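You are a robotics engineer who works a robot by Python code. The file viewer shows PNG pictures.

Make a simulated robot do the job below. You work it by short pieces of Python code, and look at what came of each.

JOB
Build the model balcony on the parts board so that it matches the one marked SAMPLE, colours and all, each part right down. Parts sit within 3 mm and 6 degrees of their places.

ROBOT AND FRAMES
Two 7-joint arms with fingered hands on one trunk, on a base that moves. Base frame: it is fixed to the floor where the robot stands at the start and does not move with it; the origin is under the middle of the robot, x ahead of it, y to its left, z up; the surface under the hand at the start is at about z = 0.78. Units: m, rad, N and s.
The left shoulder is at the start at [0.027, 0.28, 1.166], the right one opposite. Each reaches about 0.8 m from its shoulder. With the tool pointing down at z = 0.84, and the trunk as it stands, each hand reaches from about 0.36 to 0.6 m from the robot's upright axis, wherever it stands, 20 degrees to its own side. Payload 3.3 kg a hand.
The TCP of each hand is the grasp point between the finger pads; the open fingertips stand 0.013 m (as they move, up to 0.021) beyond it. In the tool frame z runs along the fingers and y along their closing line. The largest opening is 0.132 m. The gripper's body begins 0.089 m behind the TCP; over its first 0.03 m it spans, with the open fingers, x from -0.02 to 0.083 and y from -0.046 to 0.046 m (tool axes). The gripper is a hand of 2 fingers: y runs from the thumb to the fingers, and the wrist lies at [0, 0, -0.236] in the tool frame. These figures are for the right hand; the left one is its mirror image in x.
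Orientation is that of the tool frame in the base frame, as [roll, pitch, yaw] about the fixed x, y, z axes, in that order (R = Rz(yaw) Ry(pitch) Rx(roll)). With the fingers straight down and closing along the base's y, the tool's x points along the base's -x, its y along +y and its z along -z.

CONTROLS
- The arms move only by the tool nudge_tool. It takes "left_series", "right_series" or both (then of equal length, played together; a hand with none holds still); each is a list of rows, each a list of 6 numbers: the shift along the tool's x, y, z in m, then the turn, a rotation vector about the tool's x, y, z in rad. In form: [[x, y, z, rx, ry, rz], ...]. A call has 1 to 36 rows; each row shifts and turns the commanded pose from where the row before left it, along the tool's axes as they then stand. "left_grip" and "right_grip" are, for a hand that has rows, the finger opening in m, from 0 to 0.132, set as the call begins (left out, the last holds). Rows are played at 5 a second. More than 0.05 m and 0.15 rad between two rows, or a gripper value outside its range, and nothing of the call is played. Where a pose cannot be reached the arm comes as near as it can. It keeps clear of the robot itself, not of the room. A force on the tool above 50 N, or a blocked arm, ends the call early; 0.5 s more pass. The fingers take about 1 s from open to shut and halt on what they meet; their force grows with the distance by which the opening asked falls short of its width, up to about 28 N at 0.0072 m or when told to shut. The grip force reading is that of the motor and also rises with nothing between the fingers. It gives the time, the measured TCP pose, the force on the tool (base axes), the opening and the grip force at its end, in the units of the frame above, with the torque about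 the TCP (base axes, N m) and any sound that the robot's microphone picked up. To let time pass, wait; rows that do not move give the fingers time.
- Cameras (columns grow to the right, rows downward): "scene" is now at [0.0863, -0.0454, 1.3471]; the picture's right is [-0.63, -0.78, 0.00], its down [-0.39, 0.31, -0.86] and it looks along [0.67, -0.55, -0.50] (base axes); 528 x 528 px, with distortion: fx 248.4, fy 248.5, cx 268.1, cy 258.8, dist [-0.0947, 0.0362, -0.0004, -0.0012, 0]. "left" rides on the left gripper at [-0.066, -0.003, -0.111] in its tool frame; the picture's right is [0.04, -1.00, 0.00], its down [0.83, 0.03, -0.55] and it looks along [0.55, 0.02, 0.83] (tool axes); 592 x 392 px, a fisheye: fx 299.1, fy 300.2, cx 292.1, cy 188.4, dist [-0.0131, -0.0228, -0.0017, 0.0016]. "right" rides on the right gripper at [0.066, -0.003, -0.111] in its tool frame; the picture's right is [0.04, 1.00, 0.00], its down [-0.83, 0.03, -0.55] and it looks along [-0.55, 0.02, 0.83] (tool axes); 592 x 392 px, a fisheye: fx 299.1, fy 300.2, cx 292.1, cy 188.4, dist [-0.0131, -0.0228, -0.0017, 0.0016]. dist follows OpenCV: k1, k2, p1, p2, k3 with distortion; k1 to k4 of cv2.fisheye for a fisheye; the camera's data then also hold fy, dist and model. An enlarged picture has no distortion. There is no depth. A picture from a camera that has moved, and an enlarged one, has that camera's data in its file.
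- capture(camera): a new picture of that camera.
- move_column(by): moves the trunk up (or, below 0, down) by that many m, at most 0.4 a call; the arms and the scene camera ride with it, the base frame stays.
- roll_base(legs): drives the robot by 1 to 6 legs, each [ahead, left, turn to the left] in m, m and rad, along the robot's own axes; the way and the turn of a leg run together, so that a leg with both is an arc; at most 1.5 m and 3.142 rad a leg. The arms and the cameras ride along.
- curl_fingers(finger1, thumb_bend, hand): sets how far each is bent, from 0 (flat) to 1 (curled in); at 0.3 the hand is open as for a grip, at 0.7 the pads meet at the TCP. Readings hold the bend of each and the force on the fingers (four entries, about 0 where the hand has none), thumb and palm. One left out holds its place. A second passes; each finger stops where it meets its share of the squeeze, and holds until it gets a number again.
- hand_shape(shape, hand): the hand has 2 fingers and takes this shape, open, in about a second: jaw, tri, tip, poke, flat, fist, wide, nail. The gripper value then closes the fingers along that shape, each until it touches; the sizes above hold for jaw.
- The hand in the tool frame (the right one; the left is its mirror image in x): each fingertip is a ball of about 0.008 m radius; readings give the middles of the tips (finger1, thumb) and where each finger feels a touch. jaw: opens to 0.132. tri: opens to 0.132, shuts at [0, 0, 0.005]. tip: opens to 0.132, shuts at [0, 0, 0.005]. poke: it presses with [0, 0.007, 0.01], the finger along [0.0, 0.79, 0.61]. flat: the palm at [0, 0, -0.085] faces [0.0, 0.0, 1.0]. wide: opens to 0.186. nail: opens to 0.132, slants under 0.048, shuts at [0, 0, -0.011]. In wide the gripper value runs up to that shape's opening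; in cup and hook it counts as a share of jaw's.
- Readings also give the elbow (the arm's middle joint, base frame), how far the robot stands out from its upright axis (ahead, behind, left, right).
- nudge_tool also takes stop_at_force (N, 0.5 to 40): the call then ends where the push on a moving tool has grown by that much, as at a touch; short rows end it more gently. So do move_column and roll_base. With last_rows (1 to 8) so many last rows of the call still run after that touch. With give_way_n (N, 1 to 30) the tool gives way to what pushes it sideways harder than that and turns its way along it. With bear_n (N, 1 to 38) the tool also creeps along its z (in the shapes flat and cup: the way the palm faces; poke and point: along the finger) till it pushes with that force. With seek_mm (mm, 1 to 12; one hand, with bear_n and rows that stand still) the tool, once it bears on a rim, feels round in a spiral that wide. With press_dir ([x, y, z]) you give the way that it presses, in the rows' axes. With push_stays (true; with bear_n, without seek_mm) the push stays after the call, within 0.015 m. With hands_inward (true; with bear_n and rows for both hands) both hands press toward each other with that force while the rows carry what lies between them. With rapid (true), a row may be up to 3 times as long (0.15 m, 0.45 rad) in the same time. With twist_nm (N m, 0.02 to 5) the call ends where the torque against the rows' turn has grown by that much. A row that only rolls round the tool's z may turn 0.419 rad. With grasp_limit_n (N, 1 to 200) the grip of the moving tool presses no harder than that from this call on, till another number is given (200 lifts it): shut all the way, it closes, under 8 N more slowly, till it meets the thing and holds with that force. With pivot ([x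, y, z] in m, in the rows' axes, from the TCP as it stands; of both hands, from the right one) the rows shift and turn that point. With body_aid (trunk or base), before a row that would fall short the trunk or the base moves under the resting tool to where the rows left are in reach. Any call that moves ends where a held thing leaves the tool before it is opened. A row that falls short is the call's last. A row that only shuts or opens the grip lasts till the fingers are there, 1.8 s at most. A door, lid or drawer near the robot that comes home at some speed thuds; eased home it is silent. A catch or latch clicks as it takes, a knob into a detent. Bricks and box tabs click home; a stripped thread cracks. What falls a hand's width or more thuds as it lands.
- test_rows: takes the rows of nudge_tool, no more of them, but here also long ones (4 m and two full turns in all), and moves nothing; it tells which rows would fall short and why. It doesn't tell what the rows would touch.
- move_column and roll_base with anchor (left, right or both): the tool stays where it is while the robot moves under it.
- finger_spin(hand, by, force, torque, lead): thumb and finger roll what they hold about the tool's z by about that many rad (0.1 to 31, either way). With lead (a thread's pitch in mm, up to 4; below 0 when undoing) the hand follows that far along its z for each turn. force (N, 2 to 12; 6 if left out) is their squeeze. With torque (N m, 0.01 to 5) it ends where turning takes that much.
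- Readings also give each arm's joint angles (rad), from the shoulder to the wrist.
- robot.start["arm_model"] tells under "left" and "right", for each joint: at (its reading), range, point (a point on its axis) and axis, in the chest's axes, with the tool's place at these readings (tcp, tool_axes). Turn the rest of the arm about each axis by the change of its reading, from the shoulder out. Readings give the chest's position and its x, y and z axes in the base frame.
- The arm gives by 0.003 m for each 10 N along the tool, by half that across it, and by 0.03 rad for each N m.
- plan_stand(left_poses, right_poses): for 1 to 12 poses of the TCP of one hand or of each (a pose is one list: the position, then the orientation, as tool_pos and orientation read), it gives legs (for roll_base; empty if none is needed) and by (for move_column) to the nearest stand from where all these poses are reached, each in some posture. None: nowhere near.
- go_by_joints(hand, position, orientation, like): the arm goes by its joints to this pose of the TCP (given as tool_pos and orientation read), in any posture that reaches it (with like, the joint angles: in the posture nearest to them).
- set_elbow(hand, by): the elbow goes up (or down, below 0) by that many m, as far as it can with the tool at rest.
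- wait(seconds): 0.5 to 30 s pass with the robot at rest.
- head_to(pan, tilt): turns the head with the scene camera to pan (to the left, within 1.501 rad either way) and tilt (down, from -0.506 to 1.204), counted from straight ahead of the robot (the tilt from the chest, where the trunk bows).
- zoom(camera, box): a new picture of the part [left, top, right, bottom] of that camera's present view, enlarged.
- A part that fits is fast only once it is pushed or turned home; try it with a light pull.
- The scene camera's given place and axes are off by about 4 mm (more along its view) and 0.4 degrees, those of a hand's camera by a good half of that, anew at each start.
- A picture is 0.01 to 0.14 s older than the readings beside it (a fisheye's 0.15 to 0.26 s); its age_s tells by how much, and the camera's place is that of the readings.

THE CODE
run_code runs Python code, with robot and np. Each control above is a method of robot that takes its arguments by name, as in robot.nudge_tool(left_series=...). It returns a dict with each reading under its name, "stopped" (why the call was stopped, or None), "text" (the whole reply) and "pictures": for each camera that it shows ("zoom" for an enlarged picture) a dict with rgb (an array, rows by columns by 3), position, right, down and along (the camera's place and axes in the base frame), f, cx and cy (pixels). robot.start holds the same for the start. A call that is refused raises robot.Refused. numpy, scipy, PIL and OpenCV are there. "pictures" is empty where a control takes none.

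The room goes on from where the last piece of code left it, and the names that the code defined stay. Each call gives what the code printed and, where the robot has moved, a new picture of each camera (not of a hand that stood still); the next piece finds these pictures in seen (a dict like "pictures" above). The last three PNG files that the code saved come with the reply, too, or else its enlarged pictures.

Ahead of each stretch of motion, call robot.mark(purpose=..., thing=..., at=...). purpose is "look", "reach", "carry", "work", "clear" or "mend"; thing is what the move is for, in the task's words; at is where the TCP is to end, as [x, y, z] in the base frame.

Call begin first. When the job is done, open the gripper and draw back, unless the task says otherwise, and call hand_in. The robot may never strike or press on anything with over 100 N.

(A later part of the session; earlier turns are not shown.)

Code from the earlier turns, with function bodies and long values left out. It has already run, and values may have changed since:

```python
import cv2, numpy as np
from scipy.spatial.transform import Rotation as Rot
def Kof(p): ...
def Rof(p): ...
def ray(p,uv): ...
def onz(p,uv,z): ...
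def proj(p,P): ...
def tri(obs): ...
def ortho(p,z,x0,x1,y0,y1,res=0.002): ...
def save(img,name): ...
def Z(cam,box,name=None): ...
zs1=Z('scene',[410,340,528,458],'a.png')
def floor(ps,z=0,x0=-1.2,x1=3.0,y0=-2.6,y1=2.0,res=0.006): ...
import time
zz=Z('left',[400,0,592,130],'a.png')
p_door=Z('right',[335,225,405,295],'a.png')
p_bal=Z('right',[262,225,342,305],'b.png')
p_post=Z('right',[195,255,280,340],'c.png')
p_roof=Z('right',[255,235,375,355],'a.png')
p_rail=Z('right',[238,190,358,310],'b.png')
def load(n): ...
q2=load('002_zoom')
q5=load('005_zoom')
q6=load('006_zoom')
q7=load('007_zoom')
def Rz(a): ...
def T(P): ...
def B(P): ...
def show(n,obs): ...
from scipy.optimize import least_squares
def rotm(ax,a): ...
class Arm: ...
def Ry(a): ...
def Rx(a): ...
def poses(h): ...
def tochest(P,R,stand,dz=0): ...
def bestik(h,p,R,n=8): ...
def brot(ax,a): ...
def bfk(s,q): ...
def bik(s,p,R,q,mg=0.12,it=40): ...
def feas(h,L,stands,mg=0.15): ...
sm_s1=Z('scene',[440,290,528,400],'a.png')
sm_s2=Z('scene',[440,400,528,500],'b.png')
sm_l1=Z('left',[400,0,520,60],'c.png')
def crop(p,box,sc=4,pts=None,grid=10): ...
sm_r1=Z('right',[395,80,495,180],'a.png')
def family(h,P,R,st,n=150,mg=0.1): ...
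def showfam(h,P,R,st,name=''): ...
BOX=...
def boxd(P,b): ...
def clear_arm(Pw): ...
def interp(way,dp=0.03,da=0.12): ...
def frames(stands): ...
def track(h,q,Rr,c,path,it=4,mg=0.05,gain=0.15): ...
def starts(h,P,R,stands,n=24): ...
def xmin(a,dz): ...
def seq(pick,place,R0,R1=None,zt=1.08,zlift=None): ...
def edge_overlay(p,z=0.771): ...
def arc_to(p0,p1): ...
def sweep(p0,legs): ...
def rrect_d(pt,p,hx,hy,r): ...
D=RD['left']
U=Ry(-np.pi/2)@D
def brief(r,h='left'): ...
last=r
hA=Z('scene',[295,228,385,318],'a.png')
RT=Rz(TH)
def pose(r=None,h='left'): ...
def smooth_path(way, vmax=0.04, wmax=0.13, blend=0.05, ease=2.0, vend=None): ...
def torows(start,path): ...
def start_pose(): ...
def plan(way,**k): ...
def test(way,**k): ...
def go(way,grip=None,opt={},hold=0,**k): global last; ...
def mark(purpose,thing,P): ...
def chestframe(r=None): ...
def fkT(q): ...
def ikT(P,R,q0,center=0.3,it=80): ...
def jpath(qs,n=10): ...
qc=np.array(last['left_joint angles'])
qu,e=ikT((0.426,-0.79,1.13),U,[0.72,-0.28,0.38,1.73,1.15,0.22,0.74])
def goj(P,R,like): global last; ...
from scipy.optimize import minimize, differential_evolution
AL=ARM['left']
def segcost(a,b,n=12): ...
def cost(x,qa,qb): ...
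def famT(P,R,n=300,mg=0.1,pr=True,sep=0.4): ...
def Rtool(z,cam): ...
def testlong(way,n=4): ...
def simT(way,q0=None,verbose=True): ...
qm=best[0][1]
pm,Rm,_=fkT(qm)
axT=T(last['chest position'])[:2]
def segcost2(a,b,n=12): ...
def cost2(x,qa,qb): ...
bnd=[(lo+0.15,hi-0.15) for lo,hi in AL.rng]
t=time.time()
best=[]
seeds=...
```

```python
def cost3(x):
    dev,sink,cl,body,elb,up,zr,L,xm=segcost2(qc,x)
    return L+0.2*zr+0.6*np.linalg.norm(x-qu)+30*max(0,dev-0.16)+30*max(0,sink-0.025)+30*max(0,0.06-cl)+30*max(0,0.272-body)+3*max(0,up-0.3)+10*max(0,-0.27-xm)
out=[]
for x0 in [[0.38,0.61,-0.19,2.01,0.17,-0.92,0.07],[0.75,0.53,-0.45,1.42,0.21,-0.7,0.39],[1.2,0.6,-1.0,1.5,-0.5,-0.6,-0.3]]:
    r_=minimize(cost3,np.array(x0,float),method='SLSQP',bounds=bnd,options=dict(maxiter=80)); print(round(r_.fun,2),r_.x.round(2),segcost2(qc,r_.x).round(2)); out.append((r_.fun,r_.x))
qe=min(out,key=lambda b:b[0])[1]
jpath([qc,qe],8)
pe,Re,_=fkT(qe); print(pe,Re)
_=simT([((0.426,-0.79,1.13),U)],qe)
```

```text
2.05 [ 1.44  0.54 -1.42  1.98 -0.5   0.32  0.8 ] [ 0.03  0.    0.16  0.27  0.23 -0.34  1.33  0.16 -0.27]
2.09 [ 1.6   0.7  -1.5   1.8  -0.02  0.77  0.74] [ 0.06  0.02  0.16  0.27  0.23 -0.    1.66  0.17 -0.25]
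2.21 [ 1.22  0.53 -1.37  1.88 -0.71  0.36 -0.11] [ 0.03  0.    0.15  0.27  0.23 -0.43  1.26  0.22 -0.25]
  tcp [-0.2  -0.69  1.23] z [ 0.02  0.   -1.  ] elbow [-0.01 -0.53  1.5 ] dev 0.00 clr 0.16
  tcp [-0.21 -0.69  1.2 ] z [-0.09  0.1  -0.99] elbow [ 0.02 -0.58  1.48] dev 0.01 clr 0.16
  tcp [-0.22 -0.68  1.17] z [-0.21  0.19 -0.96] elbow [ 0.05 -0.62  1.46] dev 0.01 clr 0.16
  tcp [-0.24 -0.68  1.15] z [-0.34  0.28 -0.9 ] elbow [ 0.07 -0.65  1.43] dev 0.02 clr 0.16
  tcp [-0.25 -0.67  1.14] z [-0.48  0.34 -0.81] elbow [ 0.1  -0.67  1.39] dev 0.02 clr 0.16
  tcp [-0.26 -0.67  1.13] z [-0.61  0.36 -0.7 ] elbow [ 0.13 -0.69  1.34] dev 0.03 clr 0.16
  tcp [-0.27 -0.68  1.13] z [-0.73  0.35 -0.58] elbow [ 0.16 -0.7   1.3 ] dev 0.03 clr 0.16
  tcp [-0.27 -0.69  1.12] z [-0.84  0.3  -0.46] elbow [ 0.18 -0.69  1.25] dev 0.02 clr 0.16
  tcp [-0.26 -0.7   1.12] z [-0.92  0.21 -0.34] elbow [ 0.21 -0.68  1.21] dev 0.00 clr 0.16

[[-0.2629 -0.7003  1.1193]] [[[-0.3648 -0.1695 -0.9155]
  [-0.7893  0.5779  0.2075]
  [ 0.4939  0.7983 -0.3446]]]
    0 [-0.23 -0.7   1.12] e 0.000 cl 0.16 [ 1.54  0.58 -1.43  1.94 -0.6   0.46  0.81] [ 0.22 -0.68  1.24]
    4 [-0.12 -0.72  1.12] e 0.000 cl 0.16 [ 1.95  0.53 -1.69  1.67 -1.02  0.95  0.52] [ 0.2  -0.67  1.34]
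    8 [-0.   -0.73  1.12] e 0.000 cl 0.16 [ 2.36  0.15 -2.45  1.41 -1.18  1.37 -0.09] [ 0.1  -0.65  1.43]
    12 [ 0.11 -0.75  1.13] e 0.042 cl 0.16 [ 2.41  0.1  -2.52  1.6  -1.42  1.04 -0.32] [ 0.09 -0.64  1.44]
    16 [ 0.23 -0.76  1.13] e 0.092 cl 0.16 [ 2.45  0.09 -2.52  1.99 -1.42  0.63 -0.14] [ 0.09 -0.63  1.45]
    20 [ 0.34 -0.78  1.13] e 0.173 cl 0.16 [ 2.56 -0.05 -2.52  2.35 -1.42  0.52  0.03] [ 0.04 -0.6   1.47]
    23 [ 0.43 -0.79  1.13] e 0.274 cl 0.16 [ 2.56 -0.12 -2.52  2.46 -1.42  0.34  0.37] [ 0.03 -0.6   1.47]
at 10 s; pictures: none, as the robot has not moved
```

```python
b2=list(bnd); b2[2]=(-0.5,0.6); b2[6]=(0.0,2.0); b2[0]=(0,1.3); b2[1]=(-0.1,0.9)
for x0 in [[0.38,0.61,-0.19,2.01,0.17,-0.92,0.07],[0.75,0.53,-0.45,1.42,0.21,-0.7,0.39],[0.9,0.5,-0.5,1.9,-1.0,-0.6,0.3]]:
    r_=minimize(cost3,np.array(x0,float),method='SLSQP',bounds=b2,options=dict(maxiter=80)); print(round(r_.fun,2),r_.x.round(2),segcost2(qc,r_.x).round(2))
v1,v2=best[3][1].reshape(2,7)
jpath([qc,v1,v2],5)
_=simT([((0.426,-0.79,1.13),U)],v2)
```

```text
2.35 [ 1.1   0.59 -0.5   1.75 -1.32 -0.02  0.79] [ 0.08  0.    0.14  0.27  0.23 -0.46  1.55  0.38 -0.27]
2.44 [ 1.26  0.68 -0.5   1.61 -1.24  0.02  0.63] [ 0.1   0.    0.15  0.28  0.23 -0.37  1.68  0.45 -0.27]
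2.35 [ 1.11  0.59 -0.5   1.75 -1.32 -0.02  0.79] [ 0.08  0.    0.14  0.27  0.23 -0.46  1.55  0.38 -0.27]
  tcp [-0.2  -0.69  1.23] z [ 0.02  0.   -1.  ] elbow [-0.01 -0.53  1.5 ] dev 0.00 clr 0.16
  tcp [-0.22 -0.73  1.21] z [-0.22 -0.05 -0.97] elbow [ 0.04 -0.59  1.48] dev 0.04 clr 0.16
  tcp [-0.24 -0.78  1.21] z [-0.44 -0.15 -0.88] elbow [ 0.09 -0.64  1.44] dev 0.08 clr 0.16
  tcp [-0.22 -0.84  1.21] z [-0.58 -0.32 -0.74] elbow [ 0.14 -0.67  1.39] dev 0.09 clr 0.16
  tcp [-0.17 -0.91  1.21] z [-0.58 -0.55 -0.6 ] elbow [ 0.19 -0.68  1.33] dev 0.07 clr 0.16
  tcp [-0.06 -0.98  1.2 ] z [-0.4  -0.78 -0.49] elbow [ 0.23 -0.67  1.27] dev 0.00 clr 0.16

  tcp [-0.06 -0.98  1.2 ] z [-0.4  -0.78 -0.49] elbow [ 0.23 -0.67  1.27] dev 0.00 clr 0.16
  tcp [-0.09 -0.98  1.21] z [-0.51 -0.81 -0.3 ] elbow [ 0.24 -0.67  1.21] dev 0.01 clr 0.16
  tcp [-0.07 -1.    1.23] z [-0.48 -0.87 -0.12] elbow [ 0.24 -0.65  1.15] dev 0.04 clr 0.14
  tcp [-0.   -1.01  1.23] z [-0.32 -0.95 -0.01] elbow [ 0.24 -0.62  1.1 ] dev 0.05 clr 0.12
  tcp [ 0.1  -1.01  1.2 ] z [-0.06 -1.   -0.  ] elbow [ 0.24 -0.58  1.06] dev 0.05 clr 0.09
  tcp [ 0.22 -0.98  1.14] z [ 0.22 -0.97 -0.08] elbow [ 0.25 -0.53  1.03] dev 0.00 clr 0.06

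    0 [ 0.23 -0.97  1.14] e 0.000 cl 0.05 [ 0.32  0.58 -0.22  2.02  0.36 -0.83  0.01] [ 0.24 -0.52  1.02]
    4 [ 0.27 -0.93  1.14] e 0.000 cl 0.03 [ 0.2   0.39 -0.2   1.97  0.73 -0.44  0.01] [ 0.19 -0.5   0.98]
    8 [ 0.31 -0.89  1.14] e 0.000 cl 0.03 [ 0.22  0.2  -0.14  1.85  0.91 -0.13  0.22] [ 0.14 -0.51  0.97]
    12 [ 0.35 -0.86  1.13] e 0.000 cl 0.05 [ 0.33  0.03 -0.02  1.73  1.05  0.05  0.47] [ 0.09 -0.54  0.97]
    16 [ 0.39 -0.82  1.13] e 0.000 cl 0.08 [ 0.52 -0.09  0.17  1.66  1.16  0.11  0.7 ] [ 0.06 -0.59  1.  ]
    19 [ 0.43 -0.79  1.13] e 0.000 cl 0.11 [ 0.7  -0.14  0.34  1.64  1.22  0.09  0.82] [ 0.05 -0.63  1.03]
at 10 s; pictures: none, as the robot has not moved
```

```python
qe=np.array([1.1,0.59,-0.5,1.75,-1.32,-0.02,0.79])
print(segcost2(qe,qu).round(2))
for x0 in [qe,[1.2,0.7,-0.6,1.3,-1.0,-0.2,0.6]]:
    r_=minimize(cost2,np.array(x0,float),args=(qc,qu),method='SLSQP',bounds=b2,options=dict(maxiter=70)); print(r_.fun,r_.x.round(2),segcost2(qc,r_.x).round(2),segcost2(r_.x,qu).round(2))
b3=list(b2); b3[1]=(0.1,0.6)
def cost4(x):
    dev,sink,cl,body,elb,up,zr,L,xm=segcost2(qc,x); p,R,P=fkT(x)
    return 0.3*L+np.linalg.norm(p[0]-np.array([0.426,-0.85,1.15]))+0.2*np.linalg.norm(x-qu)+30*max(0,dev-0.17)+30*max(0,sink-0.025)+30*max(0,0.08-cl)+30*max(0,0.272-body)+3*max(0,up-0.3)+10*max(0,-0.29-xm)
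r_=minimize(cost4,qe,method='SLSQP',bounds=b3,options=dict(maxiter=80)); qe2=r_.x; print(qe2.round(2),segcost2(qc,qe2).round(2),segcost2(qe2,qu).round(2))
jpath([qc,qe2],6)
_=simT([((0.426,-0.79,1.13),U)],qe2)
```

```text
[ 0.38  0.    0.07  0.49  0.33  0.87  3.45  1.08 -0.13]
4.769997688915236 [ 1.3   0.9  -0.41  2.3  -1.32 -1.31  0.  ] [ 0.16  0.02  0.14  0.28  0.23  0.28  2.51  0.66 -0.26] [0.15 0.   0.07 0.58 0.33 0.76 2.51 0.84 0.07]
5.431388717007825 [ 1.3   0.9  -0.49  0.7  -1.2   1.17  0.  ] [ 0.16  0.    0.14  0.27  0.23  0.43  2.43  0.67 -0.25] [0.15 0.   0.07 0.65 0.33 0.94 2.59 0.72 0.12]
[ 1.05  0.6  -0.31  1.63 -1.25 -0.09  0.79] [ 0.11  0.    0.14  0.27  0.23 -0.3   1.88  0.51 -0.29] [ 0.32  0.    0.07  0.57  0.33  0.82  3.14  0.95 -0.06]
  tcp [-0.2  -0.69  1.23] z [ 0.02  0.   -1.  ] elbow [-0.01 -0.53  1.5 ] dev 0.00 clr 0.16
  tcp [-0.25 -0.67  1.21] z [-0.23  0.13 -0.96] elbow [ 0.03 -0.6   1.47] dev 0.05 clr 0.16
  tcp [-0.28 -0.68  1.23] z [-0.51  0.22 -0.83] elbow [ 0.07 -0.66  1.42] dev 0.07 clr 0.16
  tcp [-0.29 -0.72  1.26] z [-0.75  0.19 -0.63] elbow [ 0.11 -0.69  1.35] dev 0.10 clr 0.16
  tcp [-0.25 -0.8   1.27] z [-0.9   0.02 -0.43] elbow [ 0.16 -0.7   1.27] dev 0.11 clr 0.16
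  tcp [-0.17 -0.88  1.25] z [-0.92 -0.26 -0.31] elbow [ 0.2  -0.69  1.2 ] dev 0.09 clr 0.16
  tcp [-0.04 -0.95  1.18] z [-0.77 -0.55 -0.32] elbow [ 0.24 -0.64  1.14] dev 0.00 clr 0.14

    0 [-0.02 -0.94  1.18] e 0.000 cl 0.12 [ 0.89  0.66 -0.24  1.76 -1.12 -0.09  0.82] [ 0.26 -0.62  1.12]
    4 [ 0.05 -0.92  1.17] e 0.000 cl 0.04 [ 0.28  0.61  0.09  2.03 -0.64 -0.08  0.71] [ 0.25 -0.51  1.02]
    8 [ 0.12 -0.89  1.16] e 0.000 cl -0.02 [-0.01  0.31  0.23  2.06 -0.31  0.07  0.54] [ 0.18 -0.44  0.97]
    12 [ 0.19 -0.87  1.16] e 0.000 cl -0.03 [-0.06  0.01  0.26  2.01 -0.04  0.25  0.5 ] [ 0.09 -0.43  0.95]
    16 [ 0.26 -0.85  1.15] e 0.000 cl 0.02 [ 0.04 -0.2   0.27  1.94  0.26  0.33  0.58] [ 0.03 -0.46  0.95]
    20 [ 0.34 -0.82  1.14] e 0.000 cl 0.06 [ 0.27 -0.28  0.29  1.86  0.66  0.29  0.69] [ 0.01 -0.52  0.97]
    24 [ 0.41 -0.8   1.13] e 0.000 cl 0.10 [ 0.62 -0.23  0.4   1.72  1.04  0.17  0.77] [ 0.03 -0.61  1.02]
    25 [ 0.43 -0.79  1.13] e 0.000 cl 0.11 [ 0.73 -0.21  0.45  1.66  1.11  0.14  0.78] [ 0.04 -0.63  1.04]
at 10 s; pictures: none, as the robot has not moved
```

```python
pe,Re,_=fkT(qe2); pe=pe[0];Re=Re[0]
w0=pe-0.236*Re[:,2]; w1=np.array((0.426,-0.79,1.13))-0.236*U[:,2]
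rv=Rot.from_matrix(U@Re.T).as_rotvec(); print('rot',rv,np.linalg.norm(rv))
SW=[]
for u in (0.25,0.5,0.75,1.0):
    R=Rot.from_rotvec(rv*u).as_matrix()@Re; w=w0+(w1-w0)*u+np.array([0,-0.04,0.02])*np.sin(np.pi*u)
    SW.append((w+0.236*R[:,2],R)); print(SW[-1][0].round(2),R[:,2].round(2))
E,C,Q=simT(SW,qe2)
assert E.max()<0.003 and C.min()>0.06
mark('reach','door on the parts board',(0.426,-0.79,1.13))
try:
    r=goj(pe,Re,qe2)
    test(SW,wmax=0.14)
except robot.Refused as ex: print('refused',ex)
```

```text
rot [-1.0419  2.3299  1.7077] 3.0708820673246517
[ 0.04 -1.04  1.3 ] [-0.48 -0.84  0.25]
[ 0.2  -1.03  1.35] [ 0.15 -0.8   0.58]
[ 0.35 -0.93  1.29] [ 0.75 -0.46  0.47]
[ 0.43 -0.79  1.13] [1. 0. 0.]
    0 [-0.03 -0.96  1.2 ] e 0.000 cl 0.13 [ 1.01  0.62 -0.29  1.64 -1.14 -0.09  0.8 ] [ 0.25 -0.64  1.14]
    4 [ 0.02 -1.01  1.27] e 0.000 cl 0.12 [ 0.87  0.55 -0.17  1.65 -0.76 -0.17  0.77] [ 0.23 -0.63  1.1 ]
    8 [ 0.09 -1.04  1.31] e 0.000 cl 0.12 [ 0.76  0.41 -0.06  1.65 -0.37 -0.22  0.66] [ 0.2  -0.62  1.07]
    12 [ 0.18 -1.03  1.34] e 0.000 cl 0.11 [ 0.72  0.24  0.03  1.63 -0.01 -0.18  0.54] [ 0.15 -0.63  1.05]
    16 [ 0.27 -0.99  1.32] e 0.000 cl 0.10 [ 0.67  0.07  0.12  1.65  0.33 -0.06  0.49] [ 0.11 -0.62  1.03]
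    20 [ 0.35 -0.93  1.29] e 0.000 cl 0.11 [ 0.71 -0.04  0.23  1.62  0.62  0.04  0.54] [ 0.08 -0.63  1.04]
    24 [ 0.39 -0.86  1.21] e 0.000 cl 0.11 [ 0.69 -0.16  0.31  1.65  0.9   0.15  0.64] [ 0.05 -0.62  1.03]
    28 [ 0.43 -0.79  1.13] e 0.000 cl 0.11 [ 0.72 -0.2   0.44  1.66  1.12  0.14  0.78] [ 0.04 -0.63  1.04]
    28 [ 0.43 -0.79  1.13] e 0.000 cl 0.11 [ 0.72 -0.2   0.44  1.66  1.12  0.14  0.78] [ 0.04 -0.63  1.04]
t 13.2 stopped None | T [-0.0414 -0.9493  1.1827] F [-0.1, 0.2, 0.3] tq [-0.01, 0.04, 0.0] w 0.1318 gf 0.0
   q [1.365, 0.892, -1.016, 1.717, -0.735, 0.127, 1.035] elbow [ 0.31  -0.622  1.203] base [-0.1855 -0.4078] -89.12
   err mm [ 0.1 -0.  -0.6] rot mrad [-0.7 -1.6 -4.2]
25 rows: every row is in reach
left fingertips at the last pose, as now bent (base frame): [[0.598, -0.643, 1.13], [0.561, -0.787, 1.13]]
at 13 s; pictures: scene, left
```

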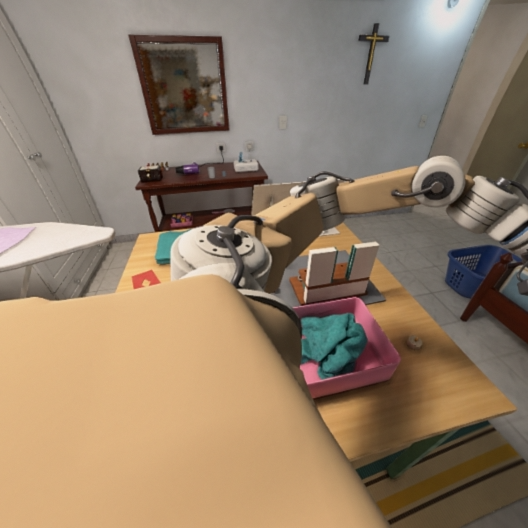

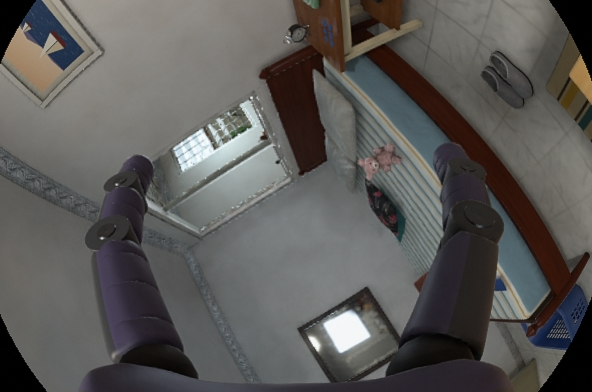

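```python
FL=[((0.48,-0.55,1.08),Ry(-0.6)@D),((0.528,-0.316,0.87),D),((0.528,-0.316,0.795),D)]
testlong(SW+FL,n=4)
E,C,Q=simT(SW,verbose=False); print(E.max(),C.min(),Q[-1].round(2))
if C.min()>0.05: r=go(SW,wmax=0.145,vmax=0.048)
```

```text
every row is in reach
5.219910291804188e-09 0.10382361651877188 [ 0.68 -0.07  0.24  1.63  1.33  0.03  0.85]
t 19.0 stopped None | T [ 0.4257 -0.7883  1.1323] F [-0.5, -0.1, -0.6] tq [-0.01, 0.01, -0.02] w 0.1318 gf 0.0
   q [0.703, -0.134, 0.337, 1.66, 1.225, 0.089, 0.798] elbow [ 0.066 -0.632  1.026] base [-0.1856 -0.4078] -89.12
   err mm [-0.3  1.7  2.3] rot mrad [ 0.3 -0.7  2.6] rows 24
    ["left joints allow a turn about the tool's z of: [3.84, -2.094]"]
at 19 s; pictures: scene, left
```

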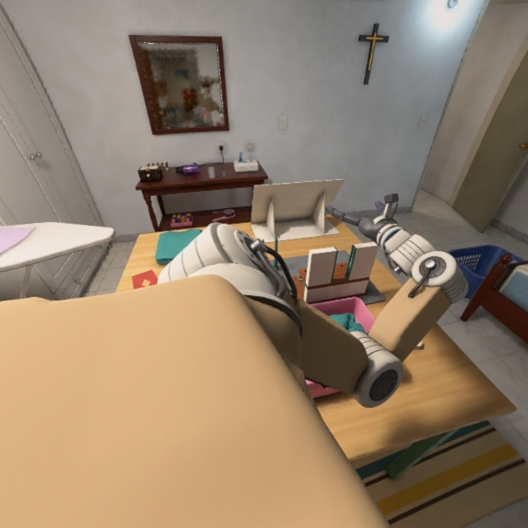

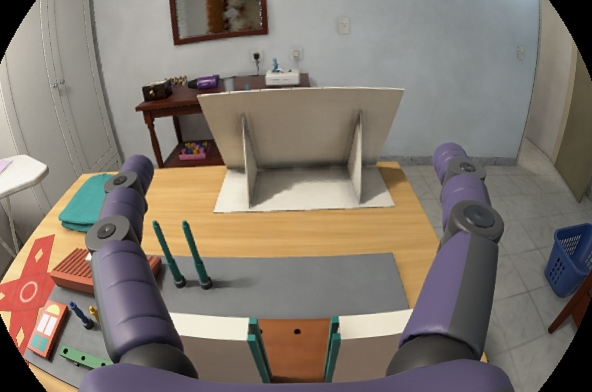

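```python
V1=dict(seen); R1=last
v1_slot=Z('left',[232,285,362,392],'a.png')
v1_head=Z('scene',[295,185,415,305],'b.png')
v1_wide=Z('left',[150,200,440,392],'c.png')
```

```text
at 19 s; pictures: a.png, b.png, c.png
```

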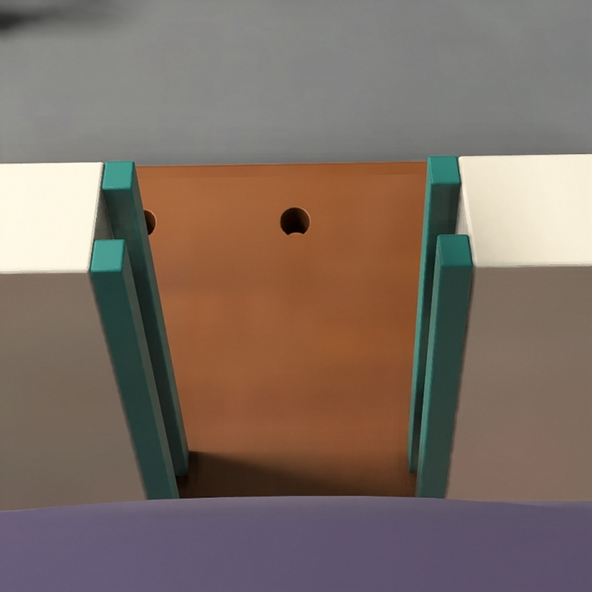

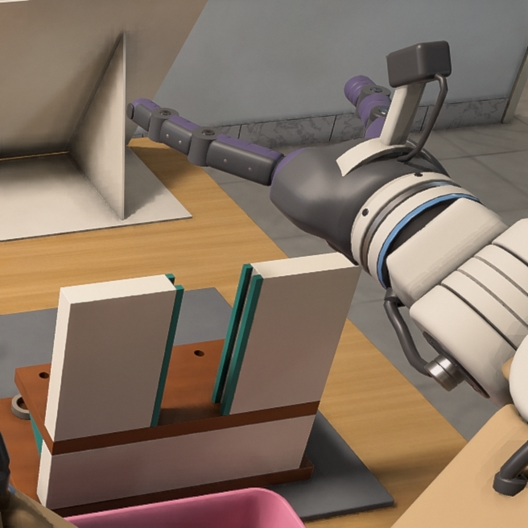

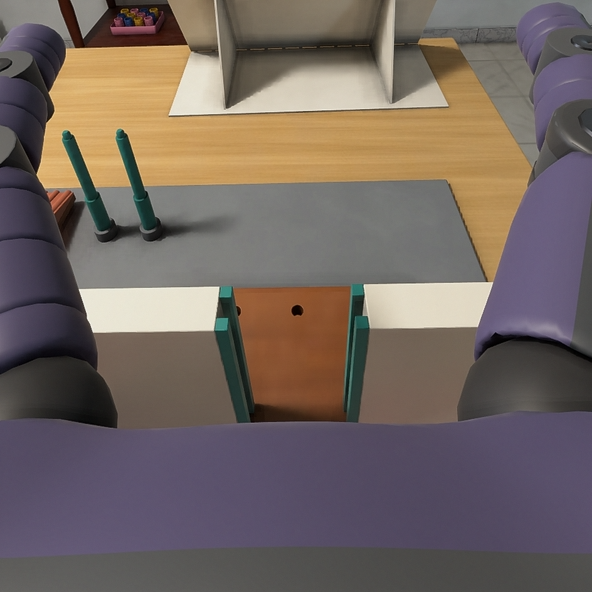

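```python
W=[((0.47,-0.62,1.10),Ry(-0.8)@D),((0.515,-0.50,1.01),D)]
E,C,Q=simT(W,verbose=False); print(E.max(),C.min(),Q[-1].round(2))
test(W,wmax=0.14)
mark('reach','door on the parts board',(0.528,-0.316,0.80))
r=go(W,wmax=0.14,vmax=0.045)
```

```text
2.0709341000856117e-07 0.10914093648993377 [ 2.25  0.84  1.5   1.34  1.24  0.53 -0.72]
14 rows: every row is in reach
left fingertips at the last pose, as now bent (base frame): [[0.751, -0.383, 1.006], [0.714, -0.527, 1.006]]
t 22.2 stopped None | T [ 0.5157 -0.4994  1.0106] F [0.5, 0.3, 0.3] tq [0.0, -0.01, 0.01] w 0.1318 gf 0.1
   q [2.271, 0.815, 1.499, 1.382, 1.199, 0.532, -0.757] elbow [ 0.324 -0.564  1.348] base [-0.1856 -0.4078] -89.12
   err mm [0.7 0.6 0.6] rot mrad [-0.6 -4.  -0. ] rows 14
    ["left joints allow a turn about the tool's z of: [2.269, -4.363]"]
at 22 s; pictures: scene, left
```

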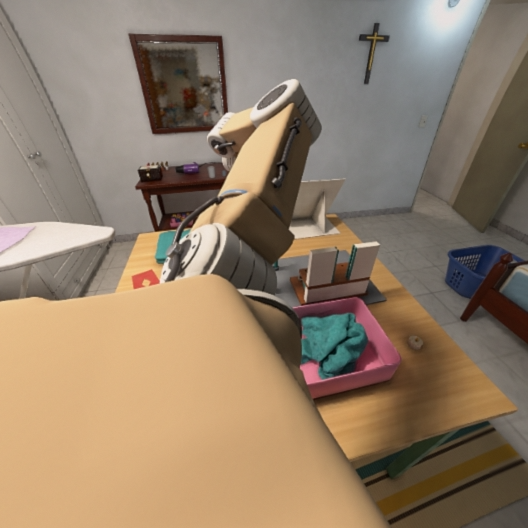

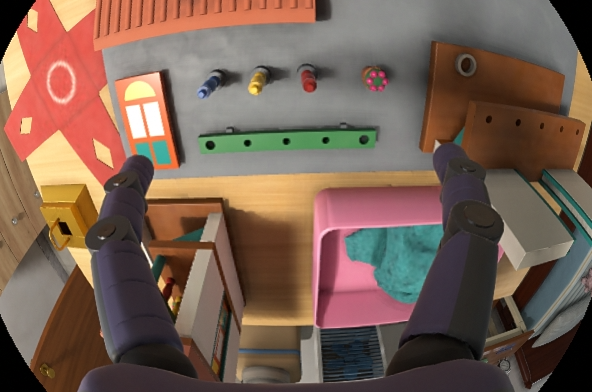

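```python
V2=dict(seen); R2=last
v2_model=Z('left',[420,30,592,200],'a.png')
v2_door=Z('left',[95,60,215,180],'b.png')
v2_mid=Z('left',[185,20,400,170],'c.png')
```

```text
at 22 s; pictures: a.png, b.png, c.png
```

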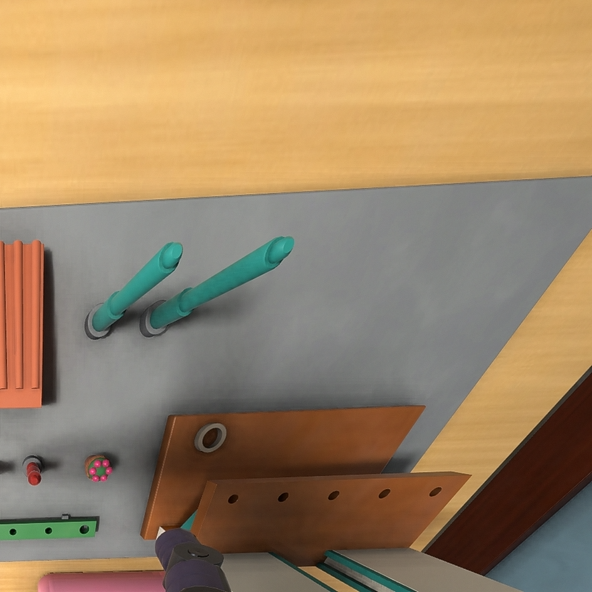

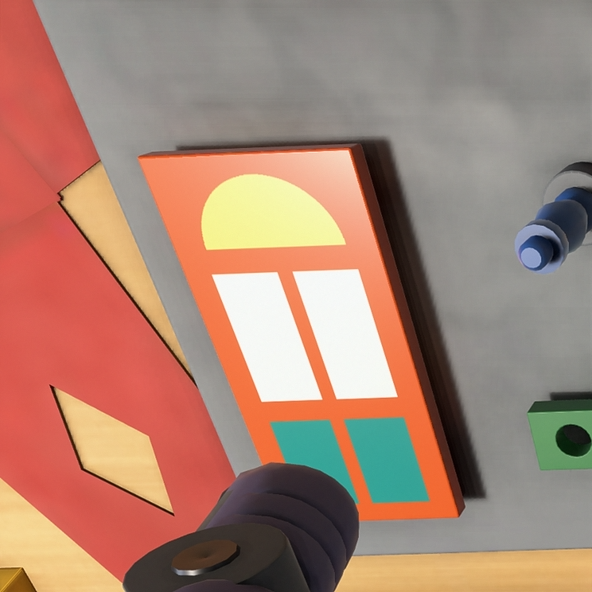

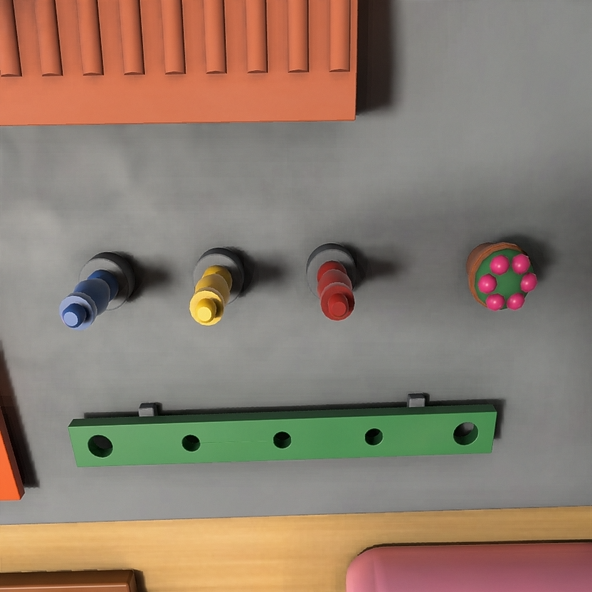

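```python
v2_roof=Z('left',[80,0,340,40],'a.png')
v2_wall=Z('left',[470,140,592,290],'b.png')
v2_samp=Z('left',[130,190,260,385],'c.png')
```

```text
at 22 s; pictures: a.png, b.png, c.png
```

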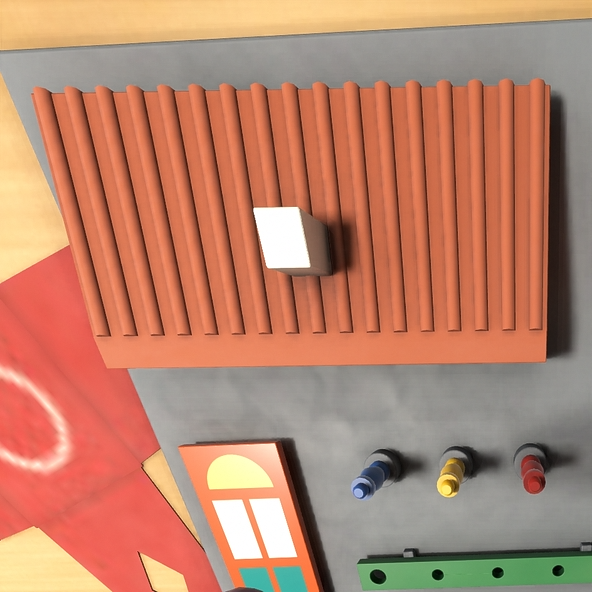

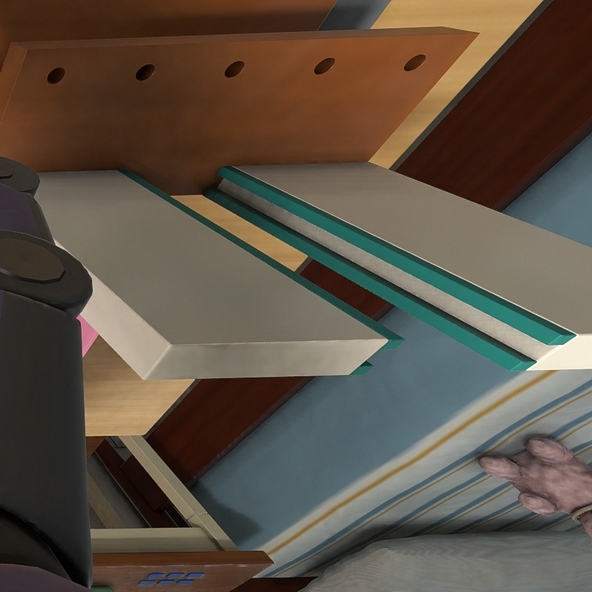

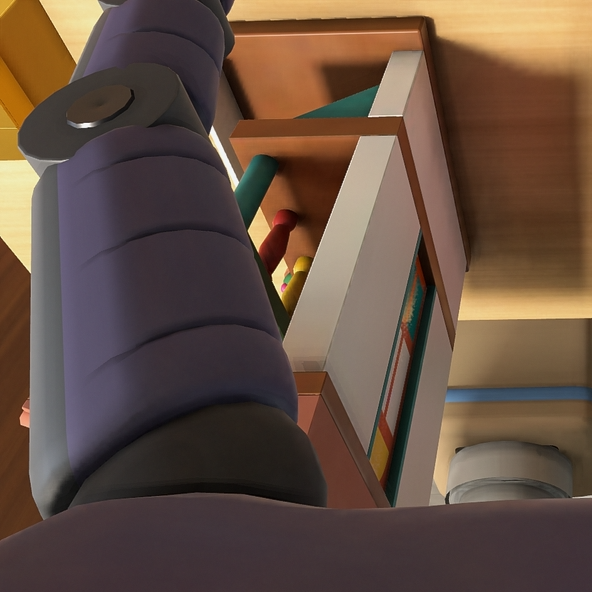

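```python
OBS=[]  # (view id, cam, pic, name, uv)
def add(vid,cam,p,d):
    global OBS
    for n,uv in d.items():
        OBS=[o for o in OBS if not(o[2] is p and o[3]==n)]
        OBS.append((vid,cam,p,n,np.array(uv,float)))
add('L1','left',v1_slot,{'wLfi':(103.5,162.5),'wLbi':(91,271),'wRfi':(458.5,156),'wRbi':(471.5,265),'h3':(294.5,220.5),'gLf':(134,162),'gRf':(428,156),'gRb':(440,265),'gLb':(121,270)})
add('L1','left',v1_wide,{'postA':(66,132),'postB':(121,131),'boardFR':(447,180),'cardL':(169,115),'cardR':(448,106)})
add('L2','left',v2_wall,{'wLfo':(172,345),'wLbo':(144,378.5),'wLfi':(388,339),'wLbi':(351,375),'gLf':(404,339),'wRfi':(576,335),'wRbi':(527,369),'gRb':(512,370),'h1':(56,75.5),'h2':(145,72),'h3':(234,69),'h4':(324,66),'h5':(414,62.5),'flFL':(24,42),'flFR':(479,32)})
add('L2','left',v2_model,{'postA':(174,251),'postB':(286,244),'baseFL':(178,416),'baseFR':(425,406)})
add('L2','left',v2_mid,{'bB':(72.5,316),'bY':(206,313),'bR':(338,309),'r1':(100,446),'r2':(191,443),'r3':(282,440),'r4':(373.5,437),'r5':(465,433.5)})
add('L2','left',v2_door,{'dTL':(139,156),'dTR':(351,148),'dBR':(459,516.5)})
add('L2','left',v2_roof,{'chTLf':(254,208),'chTRf':(299,208),'chTLb':(266,268),'chTRb':(310,267),'rfBR':(546,360),'rfBL':(108,367)})
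add('H2','scene',hA,{'wLfo':(81,132),'wLbo':(95,152.5),'wRfo':(471,82),'wRbo':(489,101),'wLbi':(237,135),'wRfi':(339,99),'wRbi':(356,116),'h1':(59.5,250),'h4':(268.5,220),'flFL':(21,241),'flBL':(72,341),'flBR':(432,284),'boardFR':(290,131),'cardR':(259,37)})
add('H0','scene',q6,{'wLfo':(193,116),'wLbo':(211,129),'h1':(161.5,252),'h4':(330,211.5),'flFL':(125,250),'flBL':(196,314),'baseFL':(71,314),'r5':(44,430),'wRfi':(393,74)})
add('H0','scene',q2,{'postA':(229,167),'postB':(256,162),'bR':(222,253)})
add('R0','right',p_post,{'postA':(325,511),'postB':(183,488)})
add('R0','right',p_bal,{'bR':(159,388),'bY':(319,421),'bB':(477,452),'r4':(168,75),'r3':(314,107.5),'r2':(456,140)})
add('R0','right',p_rail,{'r5':(127,188),'r1':(516,276)})
add('R0','right',p_door,{'dBR':(283,145),'dTR':(107,420),'dTL':(297,459)})
add('R0','right',p_roof,{'chTRf':(261,358),'chTLf':(294,363),'chTRb':(272,338),'chTLb':(305,343),'rfBR':(104,220),'rfBL':(504,304)})
add('R0','right',q7,{'wLbo':(466,346),'wLfo':(461,361),'wRbo':(116,284),'wRfo':(120,303),'flBL':(514,209)})
add('H0','scene',q5,{'sA':(179,485),'sB':(259,317),'sB2':(259,335),'sC':(206,144),'sC2':(204,128),'sD':(451,62),'sE':(438,243),'sF':(399,257),'sG':(245,222),'sG2':(295,203)})
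add('H1','scene',sm_s2,{'sB':(223,248),'sB2':(204,264),'sC':(420,53),'sC2':(437,40),'sG':(337,163),'sG2':(440,228)})
add('H1','scene',zs1,{'sA':(67,474)})
add('H1','scene',sm_s1,{'dTL':(283,172),'dTR':(419,233)})
add('L0','left',sm_l1,{'sB':(52,233),'sB2':(40,237),'sC':(179,184),'sC2':(195,177),'sD':(476,279),'sE':(225,287),'sF':(193,275),'sG':(125,191),'sG2':(176,205)})
add('L0','left',zz,{'sA':(15,409)})
add('R0','right',sm_r1,{'sE':(215,294),'sB':(436,368),'sA':(448,295),'sD':(446,442)})
SIG={'left':(0.0025,0.0045),'right':(0.0025,0.0045),'scene':(0.004,0.007)}
def corr(p,m,v=np.zeros(6)):
    R=Rof(p); q=dict(p)
    q['position']=np.array(p['position'])+R@(m[:3]+v[:3]); R2=R@Rot.from_rotvec(m[3:]+v[3:]).as_matrix()
    q['right'],q['down'],q['along']=R2.T; return q
from scipy.sparse import lil_matrix
def BA(extra=None,vs=(0.0008,0.002),pxs=1.2,verbose=True):
    global MOUNT,VIEW,PT
    cnt={}
    for o in OBS: cnt.setdefault(o[3],set()).add(o[0])
    names=sorted(n for n in cnt if len(cnt[n])>1); ob=[o for o in OBS if o[3] in names]
    cams=['left','right','scene']; views=sorted({o[0] for o in ob})
    X0=np.array([tri([(o[2],o[4]) for o in ob if o[3]==n])[0] for n in names])
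    Rc=np.array([Rof(o[2]) for o in ob]); Pc=np.array([o[2]['position'] for o in ob])
    dn=np.array([Rof(o[2]).T@ray(o[2],o[4]) for o in ob]); dn=dn[:,:2]/dn[:,2:]
    ff=np.array([min(o[2]['f'],1500) for o in ob])
    ci=np.array([cams.index(o[1]) for o in ob]); vi=np.array([views.index(o[0]) for o in ob]); pi=np.array([names.index(o[3]) for o in ob])
    nv=len(views)
    def f(x,parts=False):
        m=x[:18].reshape(3,6); v=x[18:18+6*nv].reshape(nv,6); X=x[18+6*nv:].reshape(-1,3)
        d=m[ci]+v[vi]
        c=np.einsum('nji,nj->ni',Rc,X[pi]-Pc)-d[:,:3]
        c=Rot.from_rotvec(d[:,3:]).inv().apply(c)
        e=(c[:,:2]/c[:,2:]-dn)*ff[:,None]/pxs
        pr=np.concatenate([m[i]/np.repeat(SIG[k],3) for i,k in enumerate(cams)]+[(v/np.repeat(vs,3)).ravel()])
        ex=extra(dict(zip(names,T(X))),m) if extra else np.zeros(0)
        if parts: return e,pr,ex
        return np.r_[e.ravel(),pr,ex]
    s=least_squares(f,np.r_[np.zeros(18+6*nv),X0.ravel()],x_scale=0.001,loss='soft_l1',f_scale=2.0,max_nfev=60)
    x=s.x; MOUNT=dict(zip(cams,x[:18].reshape(3,6))); VIEW=dict(zip(views,x[18:18+6*nv].reshape(nv,6))); PT=dict(zip(names,T(x[18+6*nv:].reshape(-1,3))))
    e,pr,ex=f(x,True)
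    if verbose:
        print('rms px',np.sqrt((e**2).mean())*pxs,'extra rms',np.sqrt((ex**2).mean()) if len(ex) else 0)
        for k in cams: print(k,(MOUNT[k]*1000).round(1))
        for k in views: print('  ',k,(VIEW[k]*1000).round(1))
        print('bad',[(o[0],o[3],(e[i]*pxs).round(1).tolist()) for i,o in enumerate(ob) if np.abs(e[i]*pxs).max()>3])
BA()
for n in PT: print(n,PT[n].round(4))
```

```text
rms px 1.037026256789078 extra rms 0
left [ 1.4  0.5  2.4 -2.7  0.1  1. ]
right [-0.7 -0.1  0.4 -3.2  2.4  0.3]
scene [-3.4 -0.8 -5.6  6.8  3.3 10.5]
   H0 [-0.4 -0.3 -0.2 -0.2 -0.4  0.3]
   H1 [0.2 0.3 0.2 0.5 1.  0.1]
   H2 [ 0.   0.  -0.2  0.2 -0.3  0.3]
   L0 [ 0.1 -0.   0.   0.  -1.2 -0.3]
   L1 [ 0.5 -0.1 -0.  -0.5 -0.6 -0.8]
   L2 [-0.4  0.1  0.2 -0.   2.   1.3]
   R0 [-0.1 -0.   0.  -0.6  0.5  0.1]
bad [('R0', 'flBL', [-1.0, 10.1]), ('H1', 'sA', [3.9, -4.1])]
bB [ 0.5128 -0.4169  0.8581]
bR [ 0.5116 -0.5164  0.8586]
bY [ 0.5121 -0.4671  0.8588]
baseFL [ 0.557  -0.6625  0.8048]
boardFR [ 0.6986 -0.9666  0.7893]
cardR [ 0.8492 -1.0139  0.7833]
chTLb [ 0.612  -0.3968  0.8574]
chTLf [ 0.6316 -0.3976  0.8575]
chTRb [ 0.6114 -0.4168  0.8584]
chTRf [ 0.6306 -0.4172  0.8587]
dBR [ 0.408  -0.3529  0.8068]
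dTL [ 0.5325 -0.2895  0.806 ]
dTR [ 0.5324 -0.3529  0.8058]
flBL [ 0.4109 -0.6722  0.8838]
flFL [ 0.5103 -0.6763  0.8765]
gLf [ 0.4362 -0.7588  1.005 ]
gRb [ 0.4164 -0.8133  1.0051]
h1 [ 0.4939 -0.6956  0.8796]
h3 [ 0.4934 -0.7857  0.8794]
h4 [ 0.4932 -0.8307  0.8793]
postA [ 0.6318 -0.5764  0.9372]
postB [ 0.6321 -0.6266  0.9368]
r1 [ 0.4374 -0.4014  0.8087]
r2 [ 0.4371 -0.4464  0.8087]
r3 [ 0.4369 -0.4912  0.8086]
r4 [ 0.4367 -0.5362  0.8088]
r5 [ 0.4367 -0.5811  0.8086]
rfBL [ 0.5774 -0.2882  0.8341]
rfBR [ 0.5712 -0.5242  0.8344]
sA [ 0.0965 -0.2534  0.7911]
sB [ 0.1113 -0.3033  0.8685]
sB2 [ 0.1114 -0.3033  0.8557]
sC [ 0.1032 -0.2928  0.9975]
sC2 [ 0.1036 -0.293   1.0047]
sD [ 0.1029 -0.3994  0.9957]
sE [ 0.1103 -0.3936  0.8681]
sF [ 0.1105 -0.3738  0.8708]
sG [ 0.116  -0.305   0.9282]
sG2 [ 0.1166 -0.3274  0.9277]
wLbi [ 0.4165 -0.7536  1.0053]
wLbo [ 0.4174 -0.6763  1.0052]
wLfi [ 0.4363 -0.7531  1.0049]
wLfo [ 0.4367 -0.6766  1.0053]
wRbi [ 0.4164 -0.8187  1.0052]
wRbo [ 0.4137 -0.8937  1.0069]
wRfi [ 0.4357 -0.8191  1.005 ]
wRfo [ 0.4318 -0.8946  1.0077]
at 22 s; pictures: none, as the robot has not moved
```

```python
def C_(p,cam='left',vid=None): return corr(p,MOUNT[cam],VIEW[vid] if vid else np.zeros(6))
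def pj(p,P,cam='left',vid=None): return proj(C_(p,cam,vid),B(P))
def oz(p,uv,z,cam='left',vid=None): return T(onz(C_(p,cam,vid),uv,z))
def Z3(P,size,name=None,cam='left'):
    raw=robot.capture(camera=cam)['pictures'][cam] if cam not in seen_now or seen_now[cam] is None else seen_now[cam]
    pc=C_(raw,cam); c=(B(P)-pc['position'])@Rof(pc); u,v=proj(pc,B(P)); s=size/np.linalg.norm(c)*raw['f']/2
    H,Wd=raw['rgb'].shape[:2]
    box=[max(0,u-s),max(0,v-s),min(Wd,u+s),min(H,v+s)]
    return Z(cam,box,name)
seen_now={}
W=[((0.5235,-0.3212,0.90),D),((0.5235,-0.3212,0.862),D)]
E,C,Q=simT(W,verbose=False); print(E.max(),C.min(),Q[-1].round(2))
test(W+[((0.5235,-0.3212,0.81),D)])
mark('reach','door on the parts board',(0.5235,-0.3212,0.812))
r=go(W,grip=0.088,vmax=0.04); print(r['left_fingertips'],r['left_bend'])
```

```text
8.586208199722846e-07 0.09871948659560233 [ 2.41  1.4   1.44  1.18  0.97  0.38 -1.15]
10 rows: every row is in reach
left fingertips at the last pose, as now bent (base frame): [[0.804, -0.212, 0.806], [0.767, -0.356, 0.806]]
t 24.4 stopped None | T [ 0.5248 -0.3212  0.8629] F [-0.4, -0.2, -0.2] tq [-0.02, 0.03, -0.01] w 0.0843 gf 0.0
   q [2.244, 1.389, 1.546, 1.189, 1.012, 0.332, -1.115] elbow [ 0.386 -0.439  1.249] base [-0.1856 -0.4078] -89.12
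   err mm [ 1.3 -0.   0.9] rot mrad [ 3.6 -3.   2. ] rows 9
    ["left joints allow a turn about the tool's z of: [1.92, -4.363]"]
[[0.0, 0.0518, 0.0053], [-0.0002, -0.0534, 0.0045]] [0.43, 0.45]
at 24 s; pictures: scene, left
```

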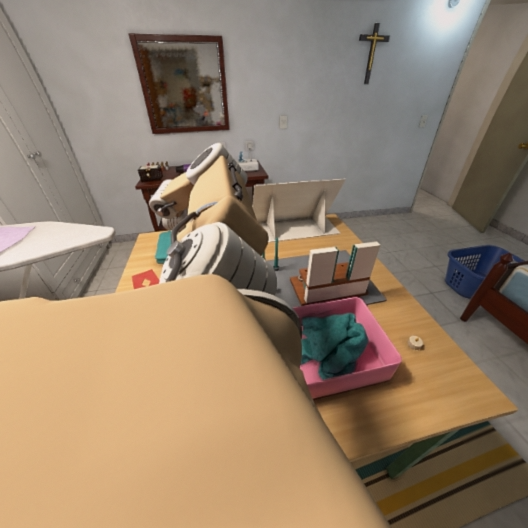

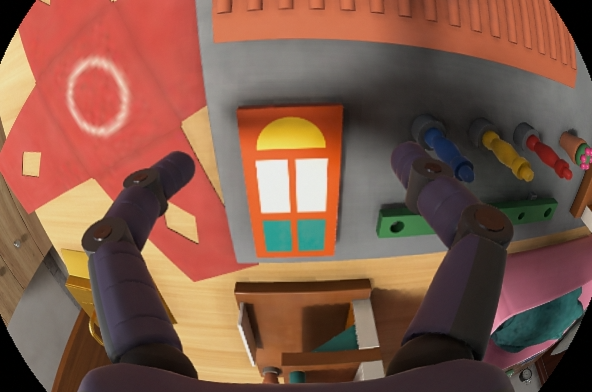

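```python
V3=dict(seen); R3=last; seen_now={'left':V3['left']}
def toolpt(p,uv,r,axis=0,val=0.0):
    pc=C_(p); P,R=pose(r); o=R.T@(T(pc['position'])-P); d=R.T@(RT.T@ray(pc,uv)); return o+d*(val-o[axis])/d[axis]
for n,uv,x in [('knuckle R',(488,221),-0.011),('knuckle R outer',(514,228),0),('mid R',(432,168),-0.009),('tip R inner',(391,160),0),('knuckle L',(99,232),-0.011),('knuckle L outer',(82,240),0),('tip L inner',(195,168),0)]:
    print(n,toolpt(V3['left'],uv,R3,0,x).round(4))
v3_door=Z('left',[205,90,375,270],'a.png')
v3_bal=Z('left',[380,80,592,250],'b.png')
v3_roof=Z('left',[200,0,480,100],'c.png')
```

```text
knuckle R [-0.011  -0.0606 -0.0526]
knuckle R outer [ 0.     -0.0829 -0.0462]
mid R [-0.009  -0.0554 -0.0174]
tip R inner [ 0.     -0.0462  0.0058]
knuckle L [-0.011   0.0596 -0.0515]
knuckle L outer [ 0.      0.0792 -0.0443]
tip L inner [0.     0.0436 0.0054]
at 24 s; pictures: a.png, b.png, c.png
```

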